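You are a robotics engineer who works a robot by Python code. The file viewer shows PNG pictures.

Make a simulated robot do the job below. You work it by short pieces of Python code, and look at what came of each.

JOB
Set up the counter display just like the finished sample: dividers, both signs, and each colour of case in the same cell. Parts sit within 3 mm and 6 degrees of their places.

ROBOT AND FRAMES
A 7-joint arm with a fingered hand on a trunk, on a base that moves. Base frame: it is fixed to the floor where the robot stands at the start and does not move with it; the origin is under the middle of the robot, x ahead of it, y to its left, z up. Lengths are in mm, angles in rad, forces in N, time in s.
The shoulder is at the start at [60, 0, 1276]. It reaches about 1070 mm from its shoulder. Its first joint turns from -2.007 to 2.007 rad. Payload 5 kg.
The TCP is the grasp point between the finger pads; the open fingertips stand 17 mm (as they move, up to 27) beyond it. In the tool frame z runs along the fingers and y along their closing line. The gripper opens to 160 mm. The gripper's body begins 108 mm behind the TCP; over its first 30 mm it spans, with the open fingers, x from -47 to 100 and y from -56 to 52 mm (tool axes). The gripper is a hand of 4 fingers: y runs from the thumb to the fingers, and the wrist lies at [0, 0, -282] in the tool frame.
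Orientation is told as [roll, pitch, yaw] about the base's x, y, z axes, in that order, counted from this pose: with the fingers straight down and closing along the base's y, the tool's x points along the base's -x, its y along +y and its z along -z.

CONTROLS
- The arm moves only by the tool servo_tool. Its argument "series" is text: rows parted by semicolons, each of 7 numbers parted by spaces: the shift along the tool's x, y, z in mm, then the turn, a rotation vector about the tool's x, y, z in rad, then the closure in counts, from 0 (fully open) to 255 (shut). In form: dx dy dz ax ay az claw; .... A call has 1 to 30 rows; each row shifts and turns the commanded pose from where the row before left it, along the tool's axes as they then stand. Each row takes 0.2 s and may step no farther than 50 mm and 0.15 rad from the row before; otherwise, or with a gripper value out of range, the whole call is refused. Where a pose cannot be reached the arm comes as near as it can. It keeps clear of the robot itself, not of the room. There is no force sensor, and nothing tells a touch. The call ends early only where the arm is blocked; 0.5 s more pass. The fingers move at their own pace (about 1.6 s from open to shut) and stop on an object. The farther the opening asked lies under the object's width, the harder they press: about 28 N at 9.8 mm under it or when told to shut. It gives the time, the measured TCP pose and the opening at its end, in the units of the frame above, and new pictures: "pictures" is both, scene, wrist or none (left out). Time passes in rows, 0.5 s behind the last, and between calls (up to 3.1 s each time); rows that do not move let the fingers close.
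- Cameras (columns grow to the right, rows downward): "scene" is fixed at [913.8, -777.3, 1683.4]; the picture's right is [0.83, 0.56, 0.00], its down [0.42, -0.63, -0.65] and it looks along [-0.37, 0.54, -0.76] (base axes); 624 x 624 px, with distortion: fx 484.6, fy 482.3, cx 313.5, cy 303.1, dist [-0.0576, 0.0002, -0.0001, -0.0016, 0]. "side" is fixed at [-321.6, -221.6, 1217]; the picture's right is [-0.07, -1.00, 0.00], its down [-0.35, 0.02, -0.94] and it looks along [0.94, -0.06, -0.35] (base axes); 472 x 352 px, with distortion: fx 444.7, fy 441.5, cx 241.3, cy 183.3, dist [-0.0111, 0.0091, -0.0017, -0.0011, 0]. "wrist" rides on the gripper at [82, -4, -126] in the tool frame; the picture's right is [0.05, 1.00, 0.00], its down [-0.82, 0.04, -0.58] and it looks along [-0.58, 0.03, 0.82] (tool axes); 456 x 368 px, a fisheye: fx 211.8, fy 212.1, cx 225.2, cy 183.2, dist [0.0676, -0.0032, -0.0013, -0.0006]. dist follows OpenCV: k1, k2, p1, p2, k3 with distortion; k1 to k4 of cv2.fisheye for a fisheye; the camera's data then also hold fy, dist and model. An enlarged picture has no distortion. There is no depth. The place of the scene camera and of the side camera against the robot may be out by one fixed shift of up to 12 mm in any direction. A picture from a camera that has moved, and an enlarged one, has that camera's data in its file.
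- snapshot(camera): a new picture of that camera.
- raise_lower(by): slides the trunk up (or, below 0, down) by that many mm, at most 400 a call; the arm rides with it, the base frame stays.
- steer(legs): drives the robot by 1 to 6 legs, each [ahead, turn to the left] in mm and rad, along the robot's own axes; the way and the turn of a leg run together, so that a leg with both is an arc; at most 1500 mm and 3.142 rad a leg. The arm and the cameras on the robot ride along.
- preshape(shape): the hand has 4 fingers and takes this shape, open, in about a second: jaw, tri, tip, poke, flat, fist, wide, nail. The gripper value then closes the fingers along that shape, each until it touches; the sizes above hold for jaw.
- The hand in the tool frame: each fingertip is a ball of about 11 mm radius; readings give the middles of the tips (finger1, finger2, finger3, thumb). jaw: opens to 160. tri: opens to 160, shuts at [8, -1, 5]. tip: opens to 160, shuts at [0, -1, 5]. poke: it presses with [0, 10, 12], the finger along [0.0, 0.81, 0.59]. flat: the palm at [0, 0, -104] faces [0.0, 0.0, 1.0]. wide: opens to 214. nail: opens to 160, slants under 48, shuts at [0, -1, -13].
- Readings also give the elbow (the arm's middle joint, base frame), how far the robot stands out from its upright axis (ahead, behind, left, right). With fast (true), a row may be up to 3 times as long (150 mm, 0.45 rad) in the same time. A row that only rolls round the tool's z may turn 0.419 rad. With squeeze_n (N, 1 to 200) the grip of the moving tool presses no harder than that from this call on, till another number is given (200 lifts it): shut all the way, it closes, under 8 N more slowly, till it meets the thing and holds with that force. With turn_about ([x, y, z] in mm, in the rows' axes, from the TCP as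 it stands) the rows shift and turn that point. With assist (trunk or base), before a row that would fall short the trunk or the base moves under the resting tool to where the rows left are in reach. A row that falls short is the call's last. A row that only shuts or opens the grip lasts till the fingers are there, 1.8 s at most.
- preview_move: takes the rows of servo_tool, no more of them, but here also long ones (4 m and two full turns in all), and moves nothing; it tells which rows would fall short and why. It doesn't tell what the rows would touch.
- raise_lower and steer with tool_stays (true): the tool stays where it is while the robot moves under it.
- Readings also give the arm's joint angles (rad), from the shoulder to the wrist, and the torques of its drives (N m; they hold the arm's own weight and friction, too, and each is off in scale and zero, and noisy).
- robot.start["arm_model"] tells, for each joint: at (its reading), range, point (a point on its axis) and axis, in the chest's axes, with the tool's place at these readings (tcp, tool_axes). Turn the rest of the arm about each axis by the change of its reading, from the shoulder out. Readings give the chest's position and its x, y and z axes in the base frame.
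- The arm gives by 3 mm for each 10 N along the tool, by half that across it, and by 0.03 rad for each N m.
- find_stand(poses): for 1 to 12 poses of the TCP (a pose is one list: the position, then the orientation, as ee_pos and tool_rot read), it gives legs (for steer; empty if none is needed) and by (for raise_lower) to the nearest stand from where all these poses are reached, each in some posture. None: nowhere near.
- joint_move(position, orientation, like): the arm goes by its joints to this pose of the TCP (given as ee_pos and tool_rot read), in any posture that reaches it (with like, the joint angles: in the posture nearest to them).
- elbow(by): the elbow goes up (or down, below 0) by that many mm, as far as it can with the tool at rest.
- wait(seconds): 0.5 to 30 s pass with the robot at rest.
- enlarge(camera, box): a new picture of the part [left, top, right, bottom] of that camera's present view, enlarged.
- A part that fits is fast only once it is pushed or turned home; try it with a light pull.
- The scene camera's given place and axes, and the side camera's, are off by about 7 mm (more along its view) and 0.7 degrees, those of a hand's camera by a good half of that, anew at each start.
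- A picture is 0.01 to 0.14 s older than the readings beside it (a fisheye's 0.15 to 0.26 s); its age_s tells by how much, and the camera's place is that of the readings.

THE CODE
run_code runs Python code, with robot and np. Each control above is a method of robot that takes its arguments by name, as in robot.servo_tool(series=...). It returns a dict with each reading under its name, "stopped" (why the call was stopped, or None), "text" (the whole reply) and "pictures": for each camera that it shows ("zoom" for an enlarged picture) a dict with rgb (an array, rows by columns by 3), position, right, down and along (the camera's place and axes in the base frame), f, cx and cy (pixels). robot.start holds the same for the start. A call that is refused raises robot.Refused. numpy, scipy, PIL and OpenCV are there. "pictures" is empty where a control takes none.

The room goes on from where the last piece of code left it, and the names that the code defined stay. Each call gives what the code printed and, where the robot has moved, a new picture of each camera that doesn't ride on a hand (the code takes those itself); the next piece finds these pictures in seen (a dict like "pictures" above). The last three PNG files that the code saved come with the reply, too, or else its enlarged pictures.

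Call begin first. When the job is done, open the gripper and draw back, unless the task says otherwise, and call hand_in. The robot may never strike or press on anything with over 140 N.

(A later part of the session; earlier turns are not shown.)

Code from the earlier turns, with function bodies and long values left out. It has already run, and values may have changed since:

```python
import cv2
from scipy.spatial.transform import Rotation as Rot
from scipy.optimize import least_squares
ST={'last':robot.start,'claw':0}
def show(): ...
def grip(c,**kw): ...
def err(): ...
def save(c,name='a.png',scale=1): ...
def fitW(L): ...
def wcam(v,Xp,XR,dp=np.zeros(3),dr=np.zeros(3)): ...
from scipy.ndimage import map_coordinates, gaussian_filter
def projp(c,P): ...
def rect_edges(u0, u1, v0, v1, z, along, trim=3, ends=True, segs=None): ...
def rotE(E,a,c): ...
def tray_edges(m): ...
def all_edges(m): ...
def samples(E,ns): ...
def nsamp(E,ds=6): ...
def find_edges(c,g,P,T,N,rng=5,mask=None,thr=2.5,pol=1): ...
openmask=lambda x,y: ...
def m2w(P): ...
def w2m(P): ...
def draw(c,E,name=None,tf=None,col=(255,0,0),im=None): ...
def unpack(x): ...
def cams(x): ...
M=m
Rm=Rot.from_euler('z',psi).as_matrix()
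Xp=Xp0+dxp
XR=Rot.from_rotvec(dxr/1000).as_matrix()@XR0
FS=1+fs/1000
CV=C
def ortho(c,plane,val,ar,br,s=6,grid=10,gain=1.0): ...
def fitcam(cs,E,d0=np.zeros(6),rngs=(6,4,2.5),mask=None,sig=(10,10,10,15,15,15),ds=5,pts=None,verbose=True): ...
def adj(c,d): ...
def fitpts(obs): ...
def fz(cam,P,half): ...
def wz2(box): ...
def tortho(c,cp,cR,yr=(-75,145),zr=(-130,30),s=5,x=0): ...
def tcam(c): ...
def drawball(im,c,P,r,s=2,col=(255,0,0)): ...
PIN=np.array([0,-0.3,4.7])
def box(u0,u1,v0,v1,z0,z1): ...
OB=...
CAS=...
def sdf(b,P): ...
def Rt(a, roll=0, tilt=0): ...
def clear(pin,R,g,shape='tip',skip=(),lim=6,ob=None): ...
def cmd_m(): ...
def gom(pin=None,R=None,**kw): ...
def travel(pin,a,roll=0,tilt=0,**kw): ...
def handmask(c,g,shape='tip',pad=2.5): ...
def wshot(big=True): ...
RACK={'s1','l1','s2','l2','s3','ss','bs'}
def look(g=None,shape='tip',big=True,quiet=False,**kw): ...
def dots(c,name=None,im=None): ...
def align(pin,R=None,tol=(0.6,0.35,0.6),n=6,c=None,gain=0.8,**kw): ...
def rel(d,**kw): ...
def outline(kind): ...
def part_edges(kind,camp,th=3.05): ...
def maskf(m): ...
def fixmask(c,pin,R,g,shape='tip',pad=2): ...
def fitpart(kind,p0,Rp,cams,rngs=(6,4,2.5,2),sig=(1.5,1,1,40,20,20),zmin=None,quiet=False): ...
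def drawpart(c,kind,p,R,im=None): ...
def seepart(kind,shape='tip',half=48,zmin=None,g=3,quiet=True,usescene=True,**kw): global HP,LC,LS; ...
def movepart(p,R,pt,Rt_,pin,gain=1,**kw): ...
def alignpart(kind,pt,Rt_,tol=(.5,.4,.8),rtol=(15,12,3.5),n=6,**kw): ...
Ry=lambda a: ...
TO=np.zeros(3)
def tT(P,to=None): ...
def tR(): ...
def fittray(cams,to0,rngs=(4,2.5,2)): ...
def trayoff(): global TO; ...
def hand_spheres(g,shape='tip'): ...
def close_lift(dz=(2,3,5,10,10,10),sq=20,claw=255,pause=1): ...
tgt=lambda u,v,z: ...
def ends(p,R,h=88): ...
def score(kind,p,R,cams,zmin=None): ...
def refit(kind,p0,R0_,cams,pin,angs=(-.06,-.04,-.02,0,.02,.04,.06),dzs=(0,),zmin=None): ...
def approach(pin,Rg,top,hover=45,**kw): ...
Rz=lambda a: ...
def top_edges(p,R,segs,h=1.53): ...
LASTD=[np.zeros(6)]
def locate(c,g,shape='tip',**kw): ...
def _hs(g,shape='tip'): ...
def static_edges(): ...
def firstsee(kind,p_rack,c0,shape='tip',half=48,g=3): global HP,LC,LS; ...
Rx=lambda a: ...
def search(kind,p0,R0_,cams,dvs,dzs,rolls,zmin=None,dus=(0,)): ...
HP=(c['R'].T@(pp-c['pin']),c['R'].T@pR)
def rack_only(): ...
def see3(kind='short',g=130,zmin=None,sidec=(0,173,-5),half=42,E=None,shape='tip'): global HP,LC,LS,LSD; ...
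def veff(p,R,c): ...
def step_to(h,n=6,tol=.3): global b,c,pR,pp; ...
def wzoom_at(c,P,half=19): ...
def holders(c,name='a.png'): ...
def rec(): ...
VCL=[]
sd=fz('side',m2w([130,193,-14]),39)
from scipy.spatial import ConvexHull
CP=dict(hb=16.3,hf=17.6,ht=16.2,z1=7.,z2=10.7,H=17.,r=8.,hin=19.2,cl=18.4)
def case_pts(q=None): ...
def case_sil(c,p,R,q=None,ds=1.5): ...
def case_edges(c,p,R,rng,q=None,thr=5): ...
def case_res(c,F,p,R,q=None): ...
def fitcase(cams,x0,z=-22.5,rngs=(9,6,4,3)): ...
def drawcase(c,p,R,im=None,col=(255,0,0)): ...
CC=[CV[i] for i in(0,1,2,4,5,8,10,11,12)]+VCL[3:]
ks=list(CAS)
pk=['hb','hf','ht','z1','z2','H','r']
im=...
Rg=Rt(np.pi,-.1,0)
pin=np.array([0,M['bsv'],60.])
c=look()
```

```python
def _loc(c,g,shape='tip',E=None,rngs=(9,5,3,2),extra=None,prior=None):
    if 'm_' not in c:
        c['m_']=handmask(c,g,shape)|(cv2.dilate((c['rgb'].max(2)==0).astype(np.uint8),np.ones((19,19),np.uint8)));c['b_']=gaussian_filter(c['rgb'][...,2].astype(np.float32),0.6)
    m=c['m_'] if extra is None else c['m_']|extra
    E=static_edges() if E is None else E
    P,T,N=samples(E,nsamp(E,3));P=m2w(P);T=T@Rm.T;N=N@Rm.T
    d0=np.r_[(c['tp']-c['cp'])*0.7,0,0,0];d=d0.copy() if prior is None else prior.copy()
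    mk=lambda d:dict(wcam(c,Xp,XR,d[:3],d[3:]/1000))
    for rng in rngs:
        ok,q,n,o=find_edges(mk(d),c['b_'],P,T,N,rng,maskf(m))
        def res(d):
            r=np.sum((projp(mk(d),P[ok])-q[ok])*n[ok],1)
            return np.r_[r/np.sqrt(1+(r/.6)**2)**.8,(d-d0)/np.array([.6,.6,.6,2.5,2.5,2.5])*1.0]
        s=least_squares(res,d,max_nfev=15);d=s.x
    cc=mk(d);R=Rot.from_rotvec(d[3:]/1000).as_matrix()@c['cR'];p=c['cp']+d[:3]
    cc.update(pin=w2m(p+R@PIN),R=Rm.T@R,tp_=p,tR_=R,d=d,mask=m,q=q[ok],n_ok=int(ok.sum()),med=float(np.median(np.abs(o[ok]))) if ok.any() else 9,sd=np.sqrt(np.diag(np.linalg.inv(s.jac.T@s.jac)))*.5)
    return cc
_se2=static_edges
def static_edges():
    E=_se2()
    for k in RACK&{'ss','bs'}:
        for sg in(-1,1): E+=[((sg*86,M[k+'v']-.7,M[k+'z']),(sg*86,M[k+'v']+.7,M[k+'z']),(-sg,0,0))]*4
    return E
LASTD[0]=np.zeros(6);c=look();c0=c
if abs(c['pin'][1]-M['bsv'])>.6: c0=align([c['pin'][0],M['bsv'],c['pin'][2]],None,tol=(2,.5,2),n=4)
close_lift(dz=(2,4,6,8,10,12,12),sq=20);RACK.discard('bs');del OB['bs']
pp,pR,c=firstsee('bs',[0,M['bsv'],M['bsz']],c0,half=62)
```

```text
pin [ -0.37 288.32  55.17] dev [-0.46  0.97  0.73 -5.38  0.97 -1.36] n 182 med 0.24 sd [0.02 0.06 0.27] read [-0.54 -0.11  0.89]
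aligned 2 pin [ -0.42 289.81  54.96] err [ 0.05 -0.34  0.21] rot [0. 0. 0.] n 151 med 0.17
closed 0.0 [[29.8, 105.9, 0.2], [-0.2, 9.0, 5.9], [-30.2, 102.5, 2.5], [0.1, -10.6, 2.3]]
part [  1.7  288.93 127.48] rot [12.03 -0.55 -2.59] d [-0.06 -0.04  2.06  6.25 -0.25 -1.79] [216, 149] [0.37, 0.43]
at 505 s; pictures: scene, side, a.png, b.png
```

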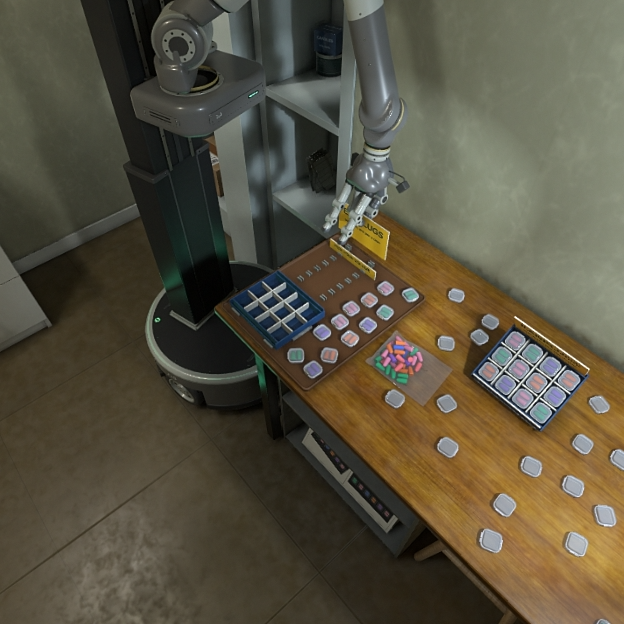

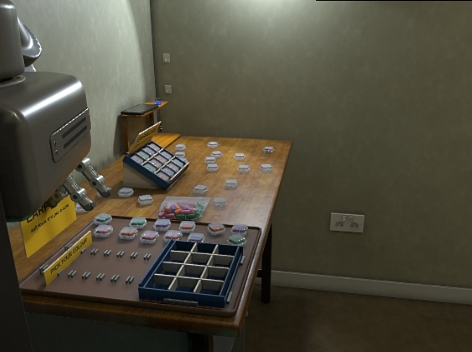

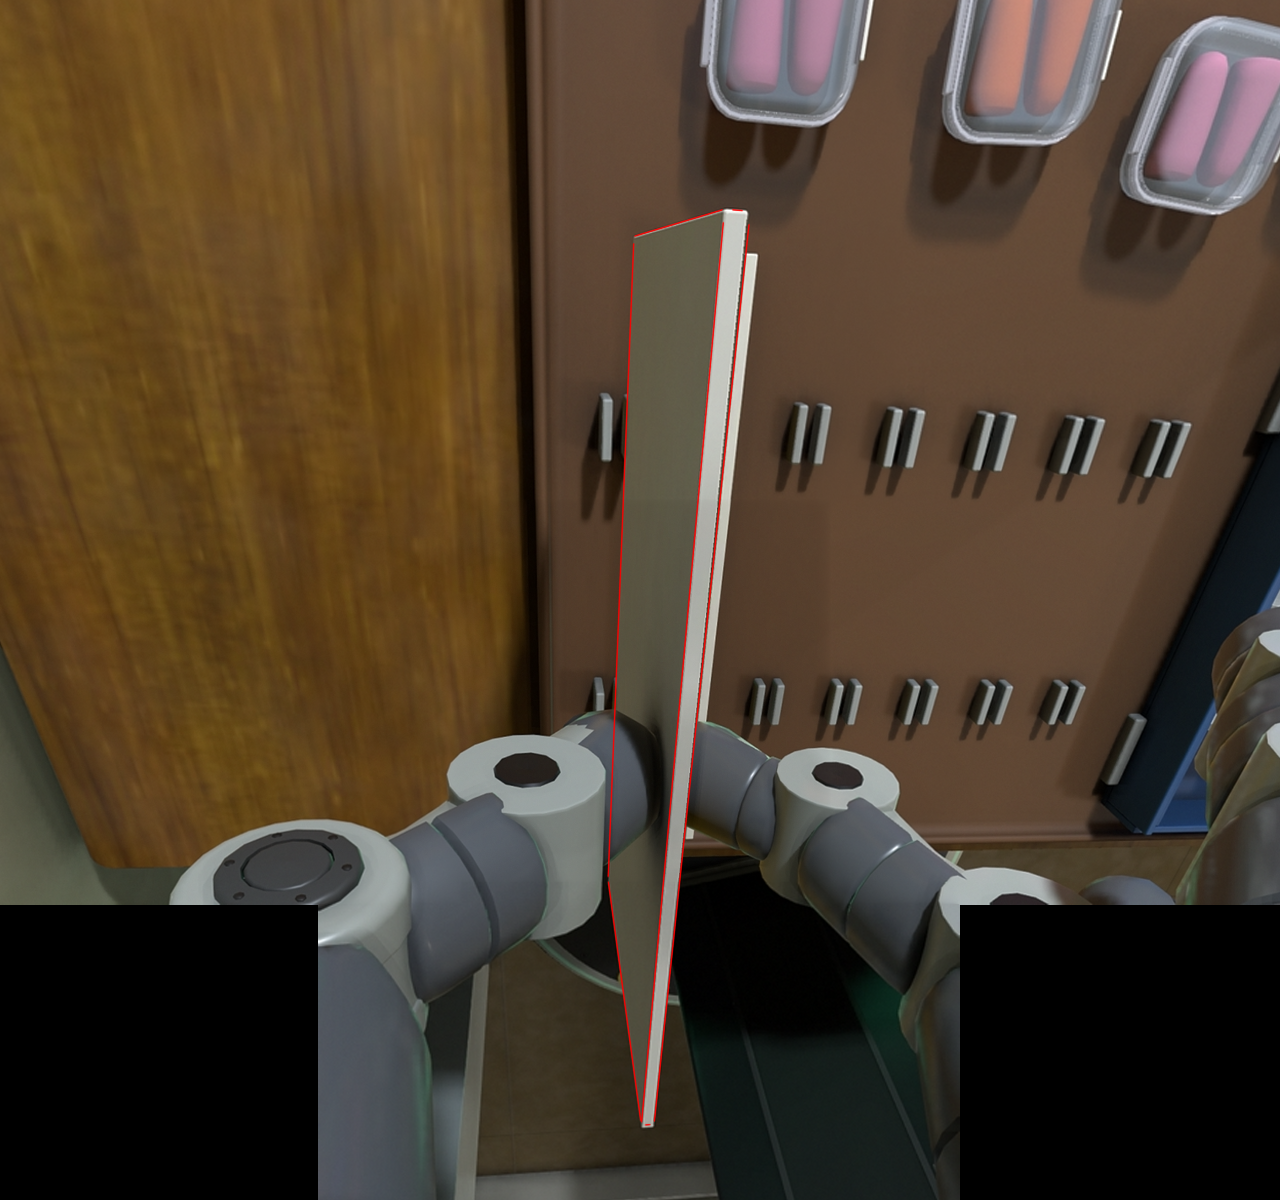

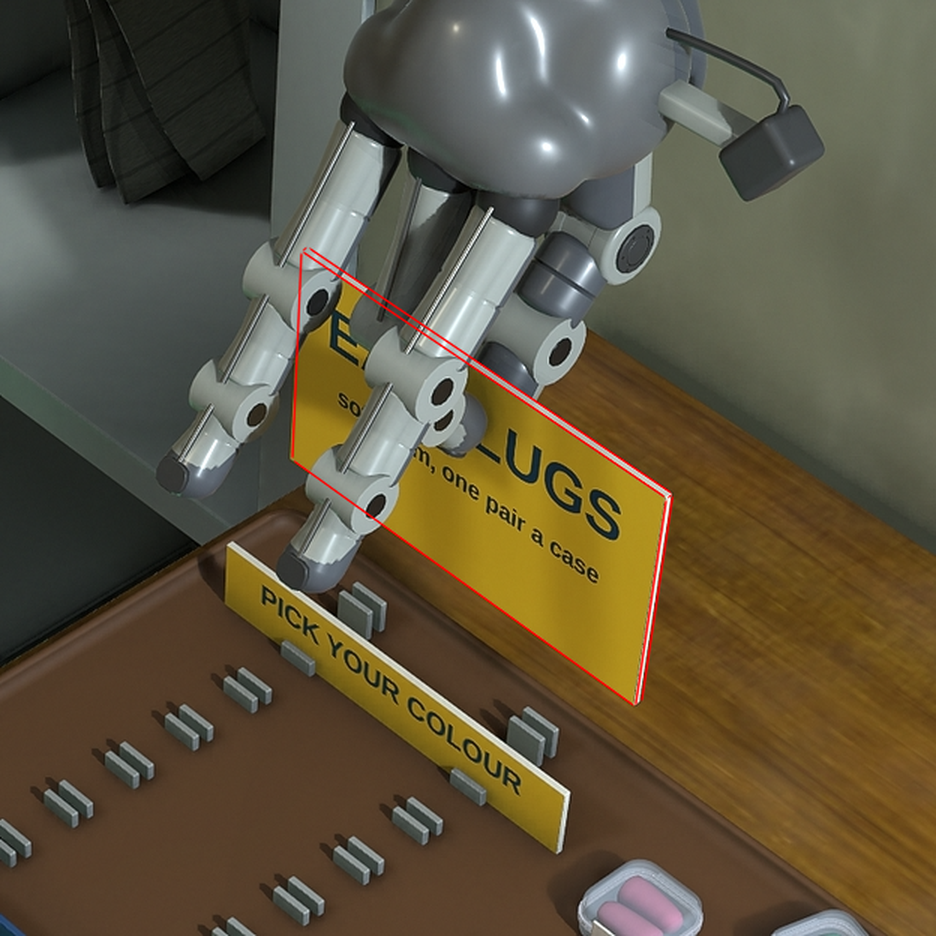

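```python
def partmask(kind,shape2=(1200,1280)):
    h={'bs':95,'ss':30}.get(kind,20);L=88
    Q=np.array([[x,y,z] for x in(-L,L) for y in(-2.5,2.5) for z in(1,-h-1)],float)@HP[1].T+HP[0]+PIN
    q=(Q-Xp)@XR.T;uv=q[:,:2]/q[:,2:]*800*FS+[640,840];m=np.zeros(shape2,np.uint8);cv2.fillConvexPoly(m,cv2.convexHull(uv.astype(np.int32)),1);return m
def seesign(kind,zmin=None):
    global HP,LC,LS,LSD
    h={'bs':95,'ss':30}[kind];c=look(g=3,quiet=True,extra=partmask(kind));p0=c['pin']+c['R']@HP[0];R0_=c['R']@HP[1]
    s=fz('scene',m2w(p0+[0,0,-h/2]),62 if kind=='bs' else 48);s['mask']=fixmask(s,c['pin'],c['R'],3)
    sd=fz('side',m2w(p0+[-60,0,-h+12]),42);sd['mask']=fixmask(sd,c['pin'],c['R'],3,pad=3)
    p,R=fitpart(kind,p0,R0_,[c,s,sd],rngs=(5,3,2),sig=(.8,.8,.8,12,8,8),zmin=zmin,quiet=True);LC,LS,LSD=c,s,sd
    old=HP;HP=(c['R'].T@(p-c['pin']),c['R'].T@R);b=np.array([(p+R@[u,0,-h]-[TO[0],TO[1],0])@tR() for u in(-86,86)])
    print(' top',p,'rot',Rot.from_matrix(R).as_euler('xyz')*1000,'pin',c['pin'],'slip',HP[0]-old[0],'bottom u %.1f v'%b[:,0].mean(),b[:,1],'z',b[:,2],'n',c['n_ok'],'%.2f'%c['med'])
    return p,R,c,b
def showsign(kind):
    save(dots(LC,im=drawpart(LC,kind,pp,pR)),'a.png');save(drawpart(LS,kind,pp,pR),'b.png',1.5);save(drawpart(LSD,kind,pp,pR),'c.png',2)
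movepart(pp,pR,tgt(0,71.8,128),tR(),c['pin'],step=14)
t=trayoff();pp,pR,c,b=seesign('bs')
movepart(pp,pR,tgt(0,71.5,104.5),tR(),c['pin'],step=5)
pp,pR,c,b=seesign('bs');showsign('bs')
```

```text
tray offset [-0.46  0.09  0.92]
 top [ -2.59  73.86 129.68] rot [-0.92  0.57  0.73] pin [ -2.7   73.84 109.69] slip [-0.25 -0.18 -0.53] bottom u -2.1 v [73.69 73.66] z [34.73 34.63] n 537 0.22
 top [ -0.38  71.28 104.  ] rot [-1.38  0.14  0.27] pin [-0.5  70.96 84.03] slip [ 0.01 -0.33 -0.02] bottom u 0.1 v [71.11 71.  ] z [9.01 8.99] n 480 0.25
at 511 s; pictures: scene, side, a.png, b.png, c.png
```

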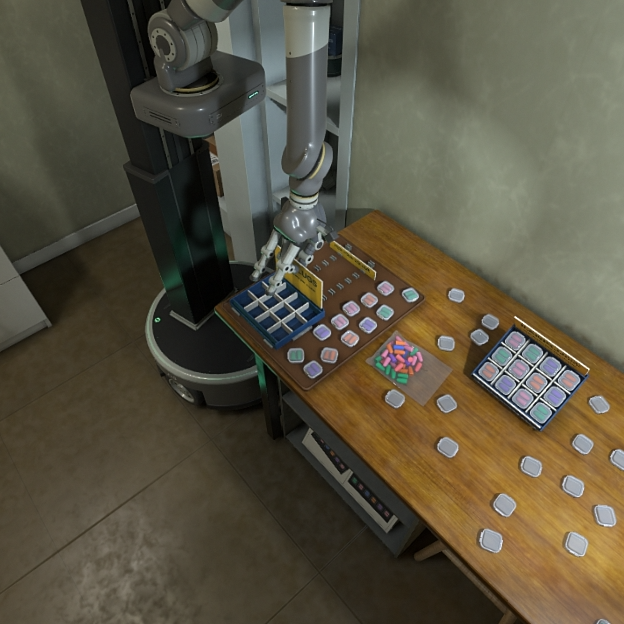

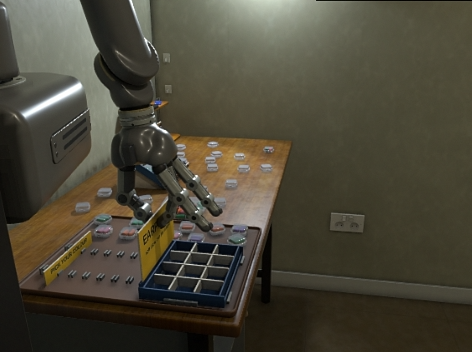

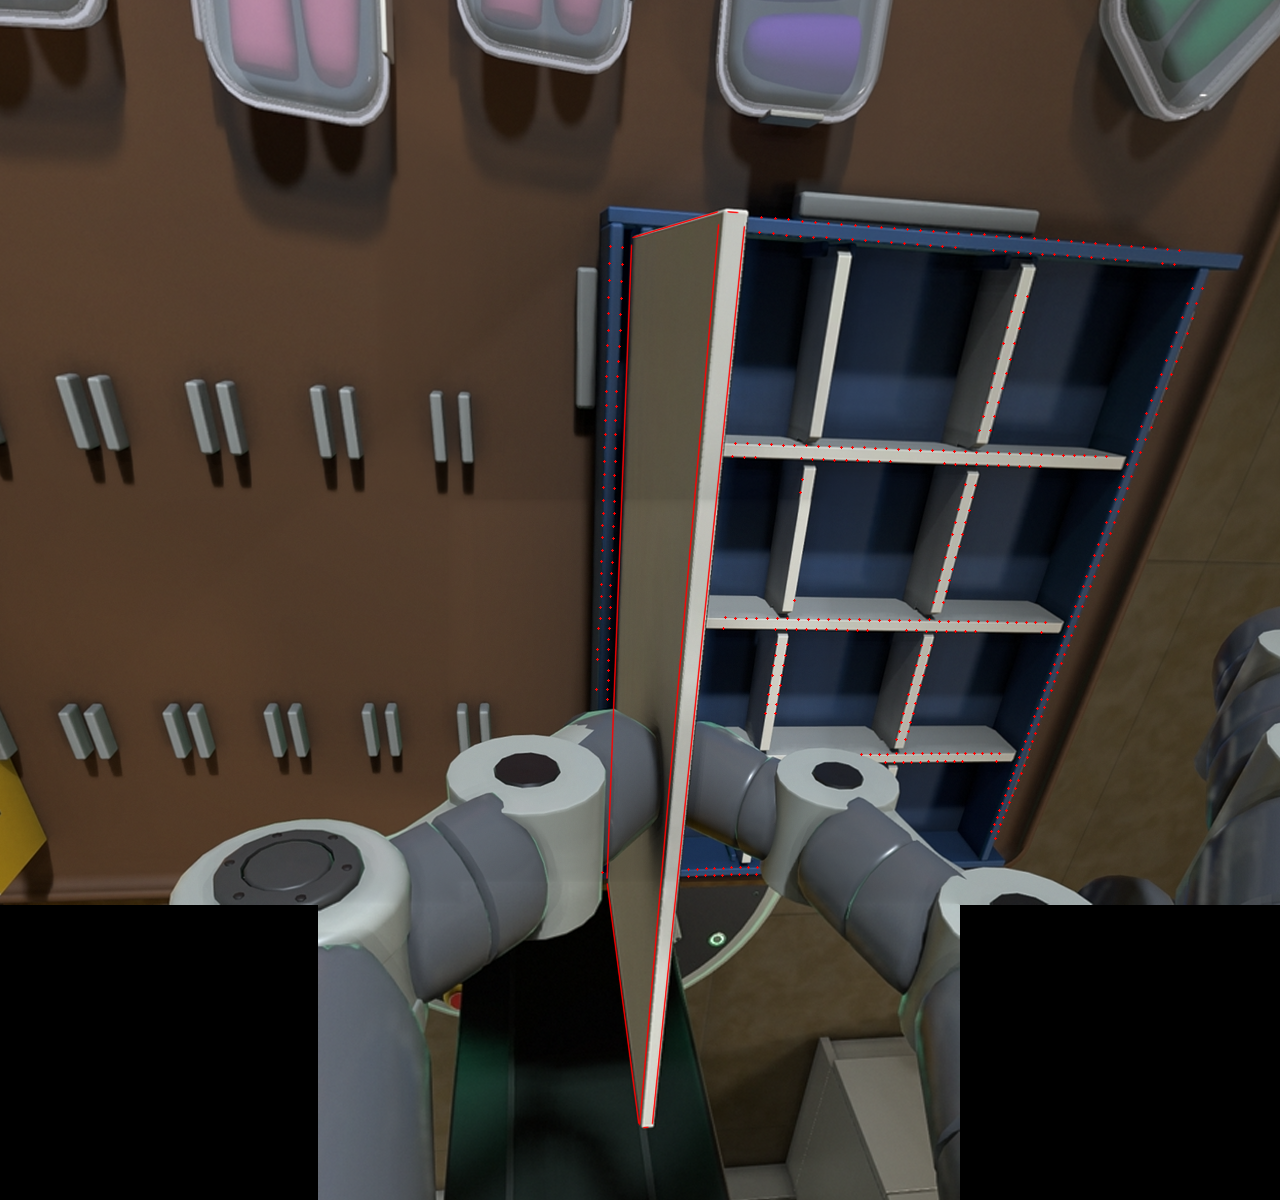

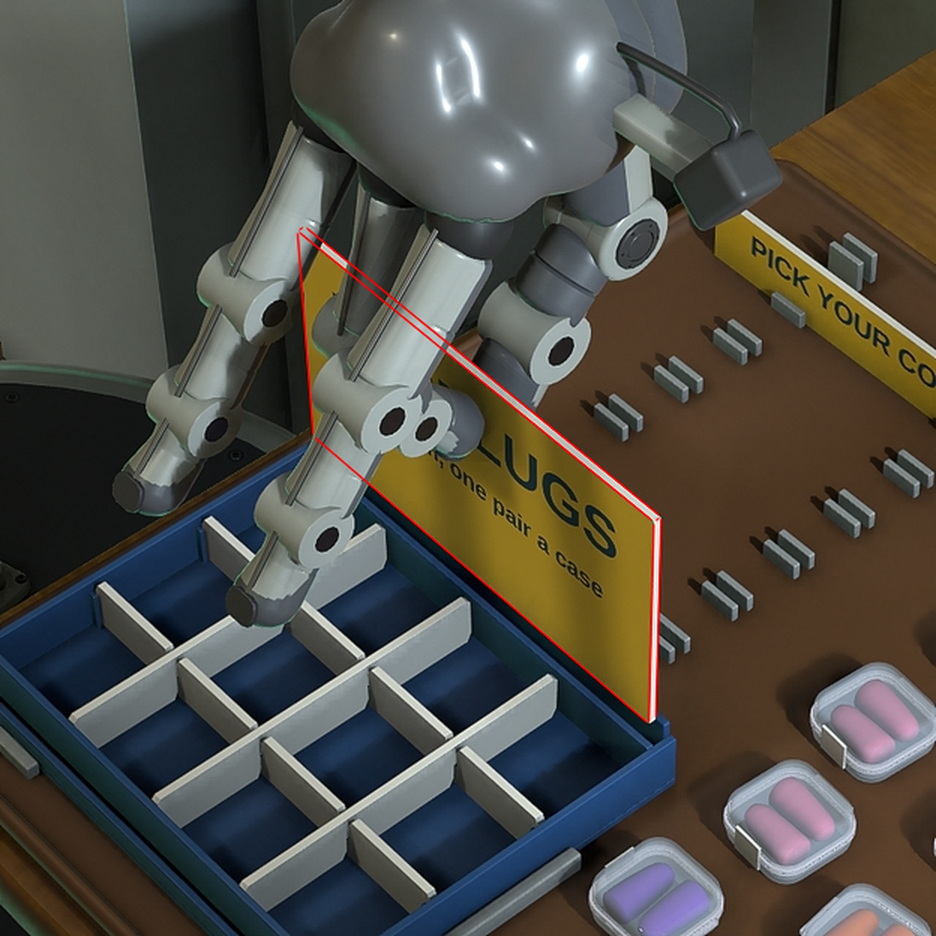

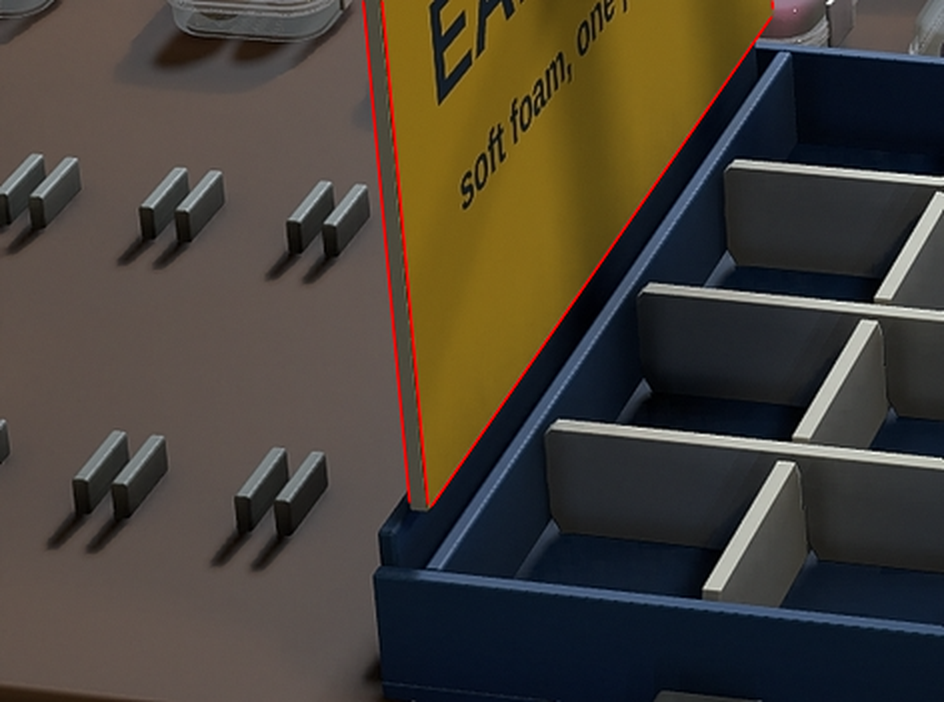

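```python
rel([0,0,-6],step=1.5,w=.6);pp,pR,c,b=seesign('bs')
for i in range(6):
    dv=72.1-b[:,1].mean()
    if abs(dv)<.35: break
    rel([0,dv*.75,.4*(2.7-b[:,2].mean())],w=.6);pp,pR,c,b=seesign('bs')
H0=HP
rel([0,0,-4.5],step=1,w=.6);pp,pR,c,b=seesign('bs',zmin=3);print(cmd_m()[0]);showsign('bs')
```

```text
top [-0.69 70.66 98.31] rot [-1.45 -0.07  0.48] pin [-0.91 70.47 78.21] slip [ 0.12  0.18 -0.1 ] bottom u -0.2 v [70.47 70.39] z [3.3  3.31] n 477 0.26
 top [-0.71 72.03 98.17] rot [-1.39 -0.02  0.21] pin [-1.05 72.54 77.94] slip [ 0.14  0.78 -0.04] bottom u -0.2 v [71.87 71.75] z [3.16 3.17] n 464 0.20
 top [-0.2  71.43 95.03] rot [-10.62   0.36  -0.12] pin [-0.27 70.99 74.89] slip [-0.27 -1.02 -0.02] bottom u 0.3 v [70.41 70.24] z [ 0.06 -0.  ] n 478 0.21
[ 0.09 71.17 72.98]
at 516 s; pictures: scene, side, a.png, b.png, c.png
```

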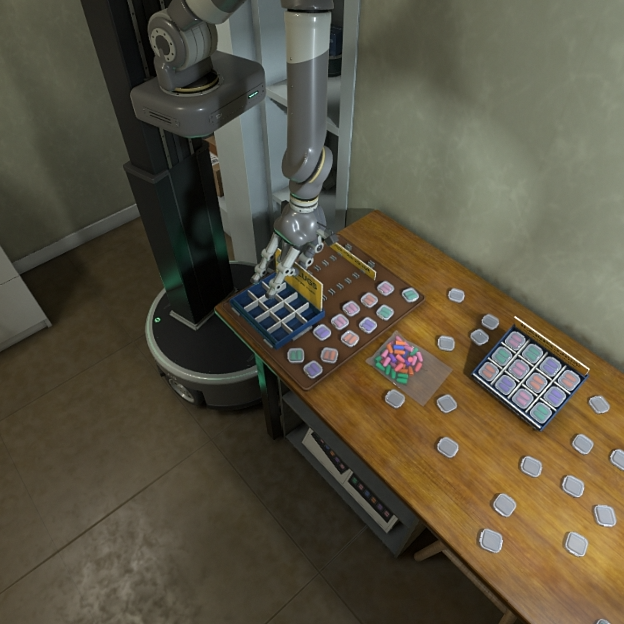

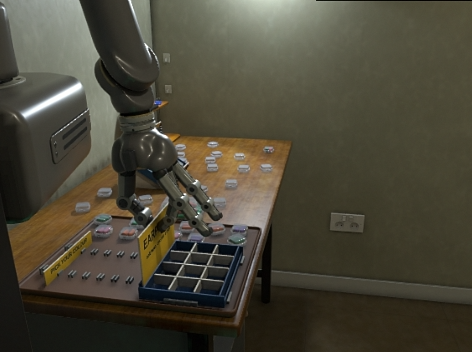

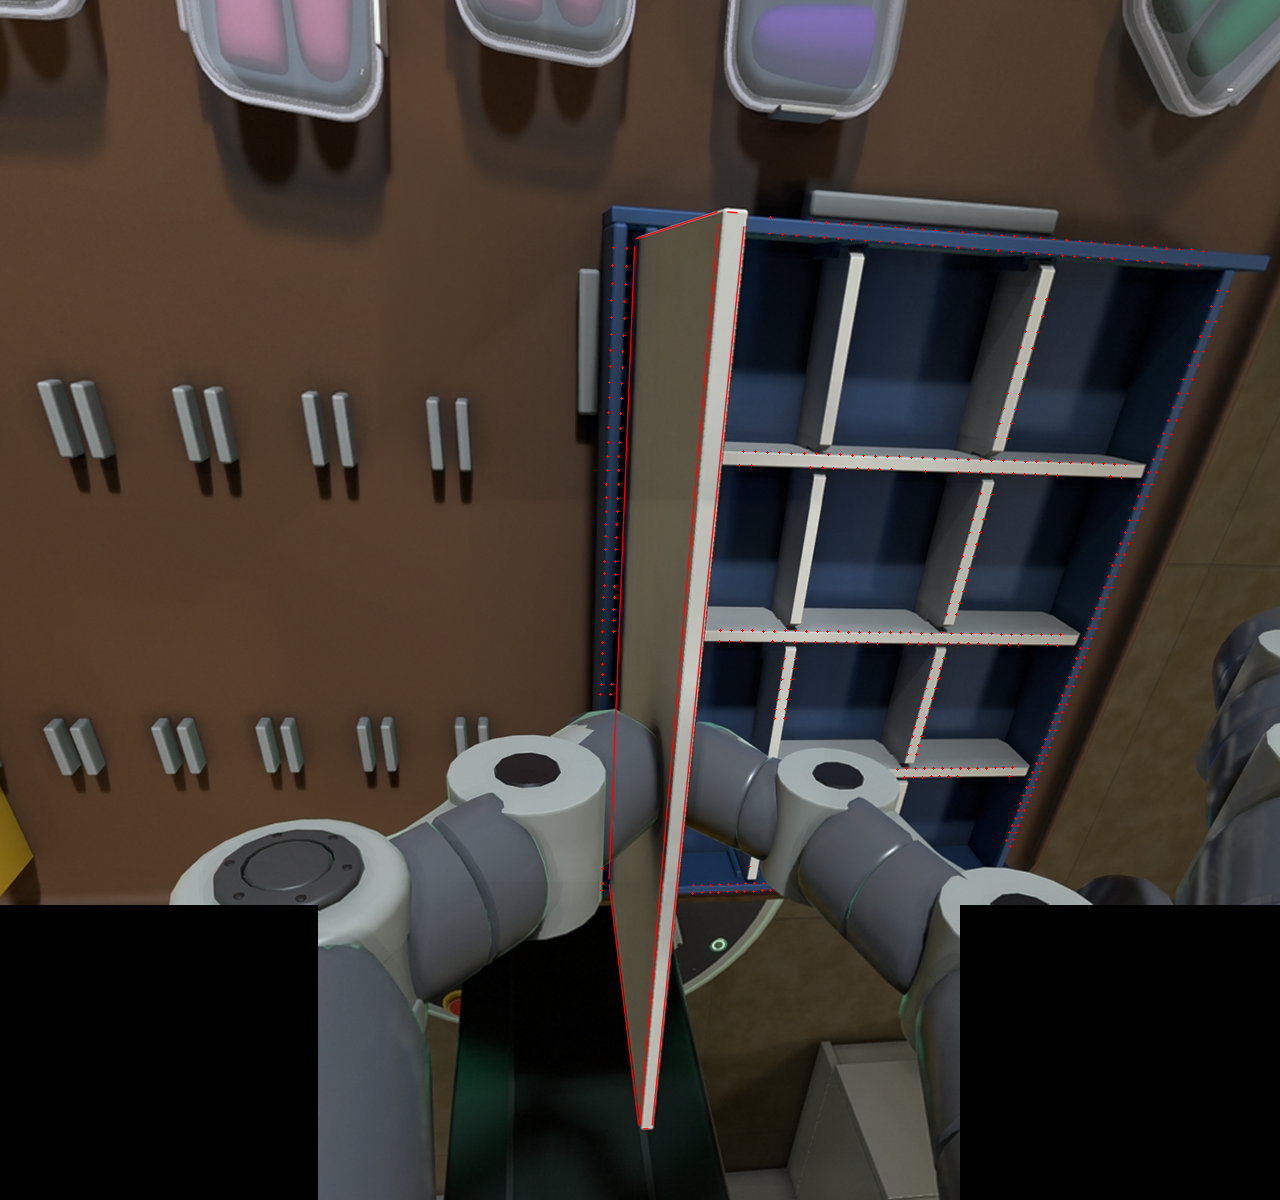

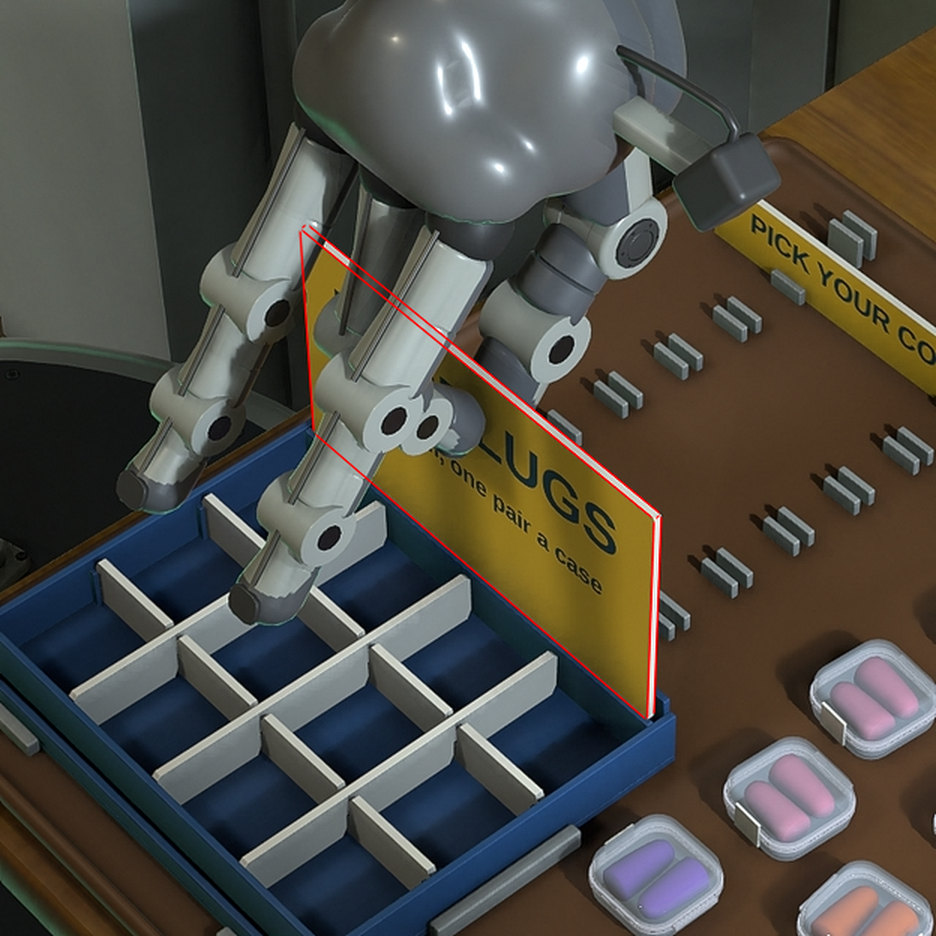

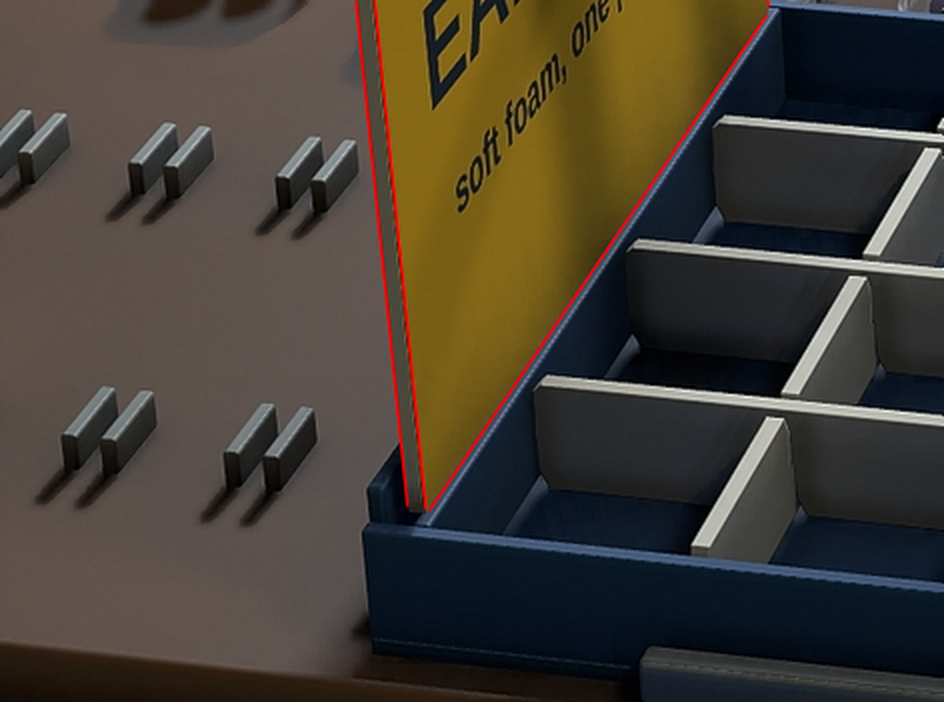

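```python
rel([0,0,3.5],step=1.5,w=0);rel([0,2.0,0],w=.6);pp,pR,c,b=seesign('bs')
for i in range(4):
    if b[:,1].mean()>72.0: break
    rel([0,.6,0],w=.6);pp,pR,c,b=seesign('bs')
rel([0,0,-4.5],step=1,w=.6);pp,pR,c,b=seesign('bs',zmin=3);print(cmd_m()[0])
if b[:,2].mean()<-1:
    rel([0,-.5,-8],step=1.5,w=.6);pp,pR,c,b=seesign('bs',zmin=7);print(cmd_m()[0])
showsign('bs')
```

```text
top [-0.23 73.51 97.55] rot [-6.4   1.45  0.29] pin [-0.52 73.8  77.2 ] slip [ 0.21  0.83 -0.12] bottom u 0.2 v [72.86 72.75] z [2.67 2.42] n 471 0.17
 top [-0.74 74.54 93.27] rot [-15.26  -2.7   -0.24] pin [-0.98 74.37 73.12] slip [-0.05 -0.47  0.15] bottom u 0.0 v [73.09 72.9 ] z [-1.95 -1.49] n 460 0.20
[ 0.09 73.17 71.98]
 top [-0.27 73.99 84.56] rot [-9.5   0.28 -0.12] pin [-0.43 73.81 64.35] slip [-0.08 -0.   -0.06] bottom u 0.2 v [73.08 72.9 ] z [-10.41 -10.46] n 452 0.19
[ 0.09 72.67 63.98]
at 522 s; pictures: scene, side, a.png, b.png, c.png
```

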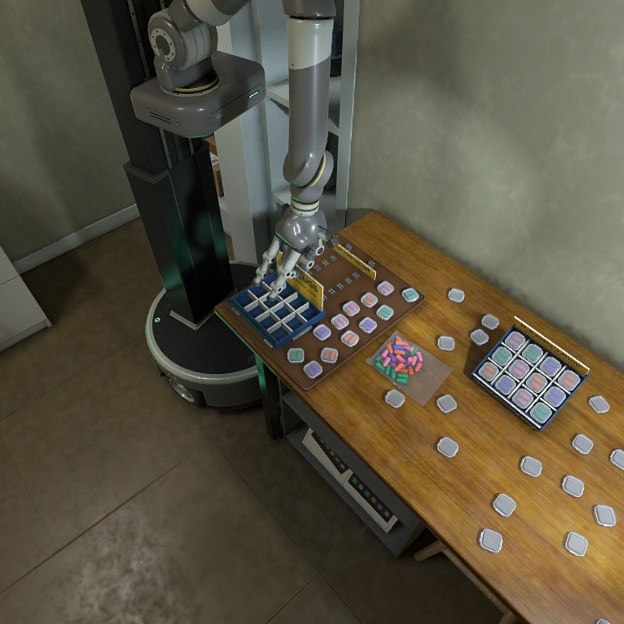

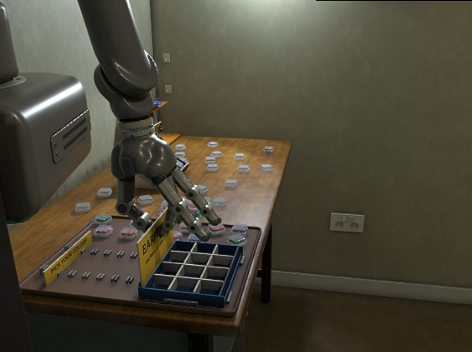

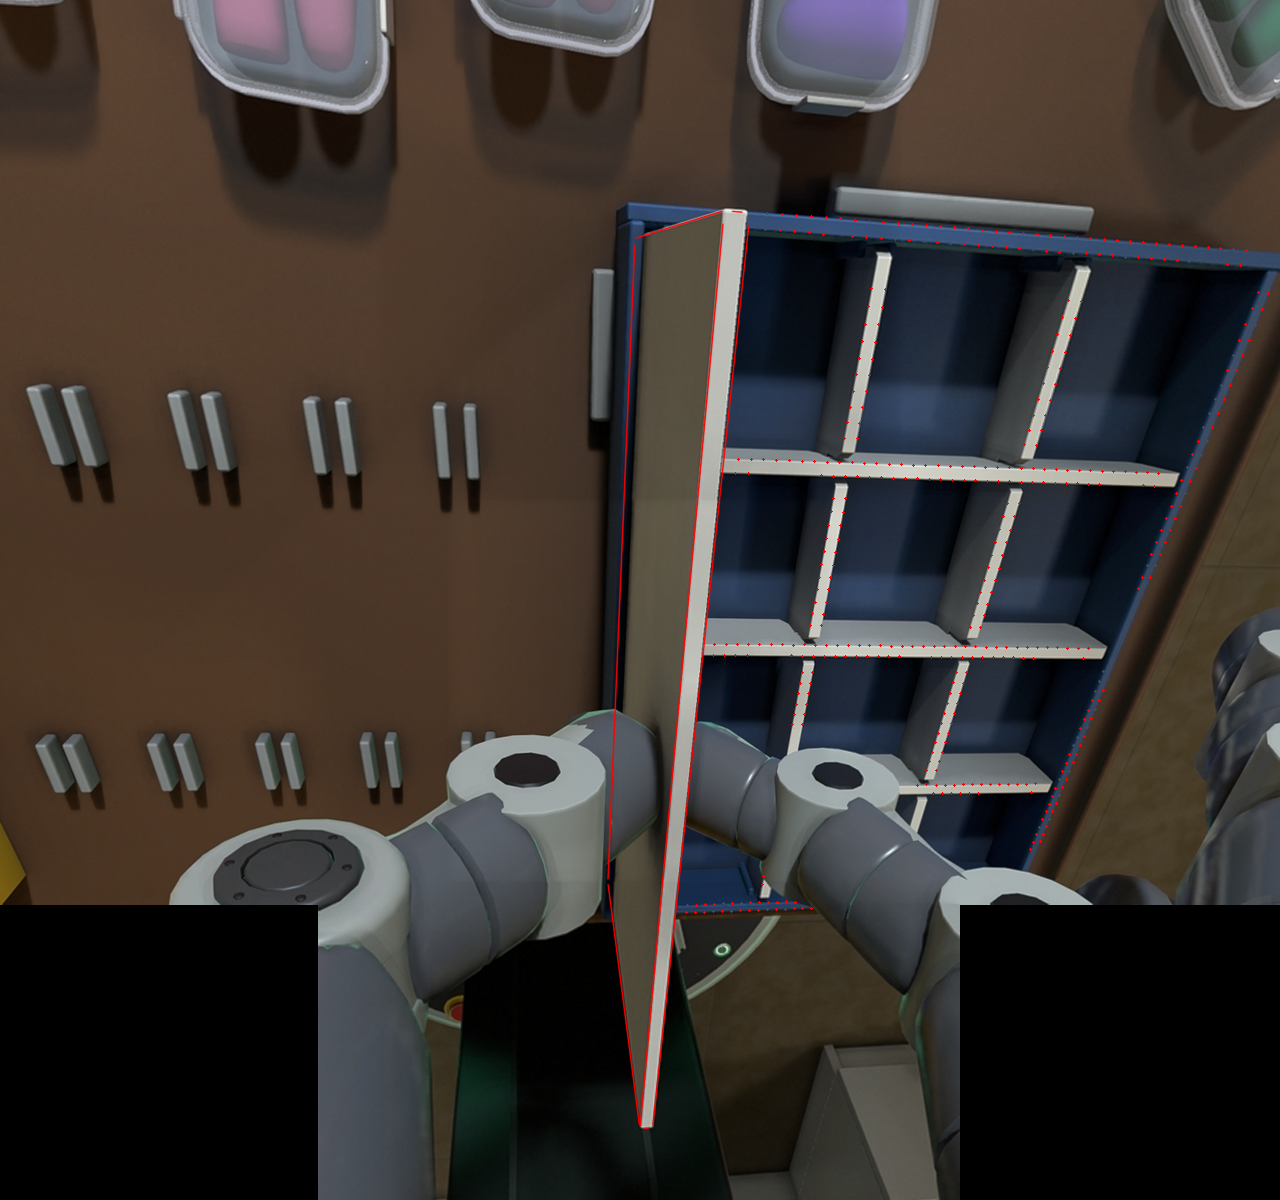

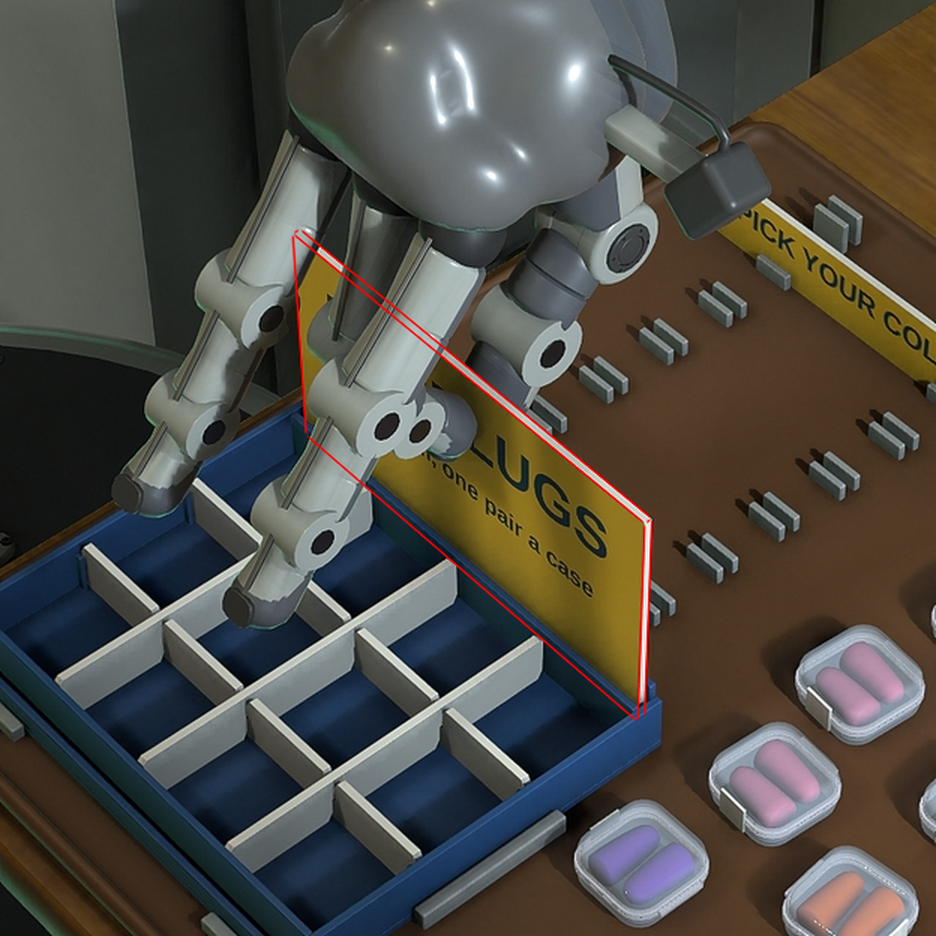

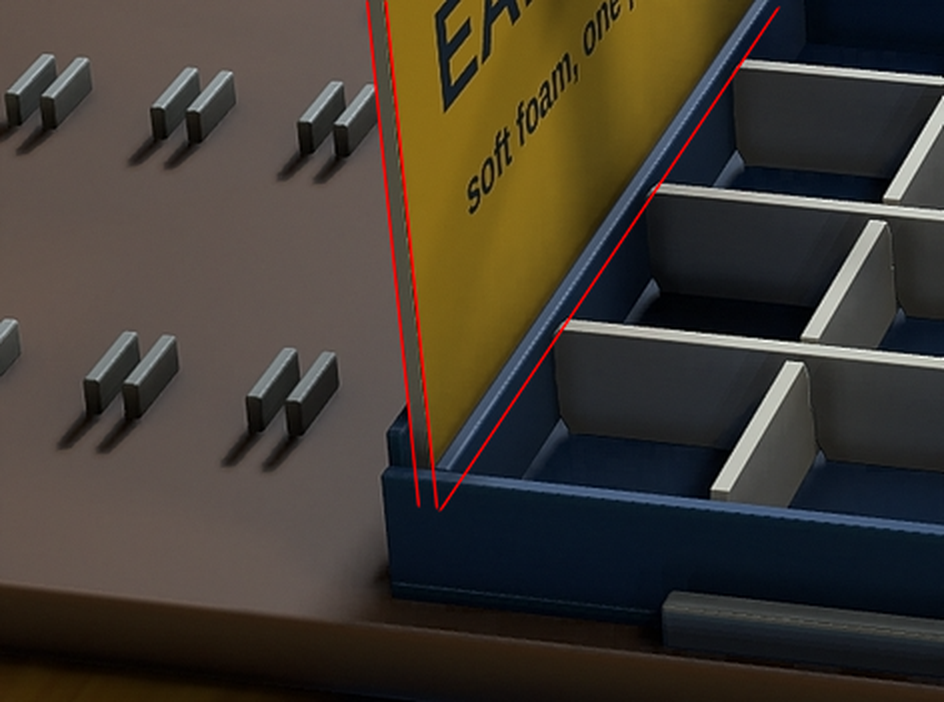

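```python
t=trayoff();pp,pR,c,b=seesign('bs',zmin=8);showsign('bs');print(cmd_m()[0],err());show()
```

```text
tray offset [-0.53  0.47 -0.02]
 top [-0.26 73.99 84.57] rot [-9.59  0.43 -0.16] pin [-0.42 74.13 64.33] slip [-0.    0.31  0.01] bottom u 0.2 v [72.62 72.6 ] z [-10.39 -10.46] n 458 0.19
[ 0.09 72.67 63.98] (array([-1.03,  1.99,  0.11]), array([-4.98,  2.7 , -3.4 ]))
t 521.7 pos [443.8, -118.4, 850.3] rot [0.111, -0.001, 2.893] open 0.0 q [-0.01, 0.826, -0.246, 2.192, 0.398, 0.192, 1.173]
at 522 s; pictures: a.png, b.png, c.png
```

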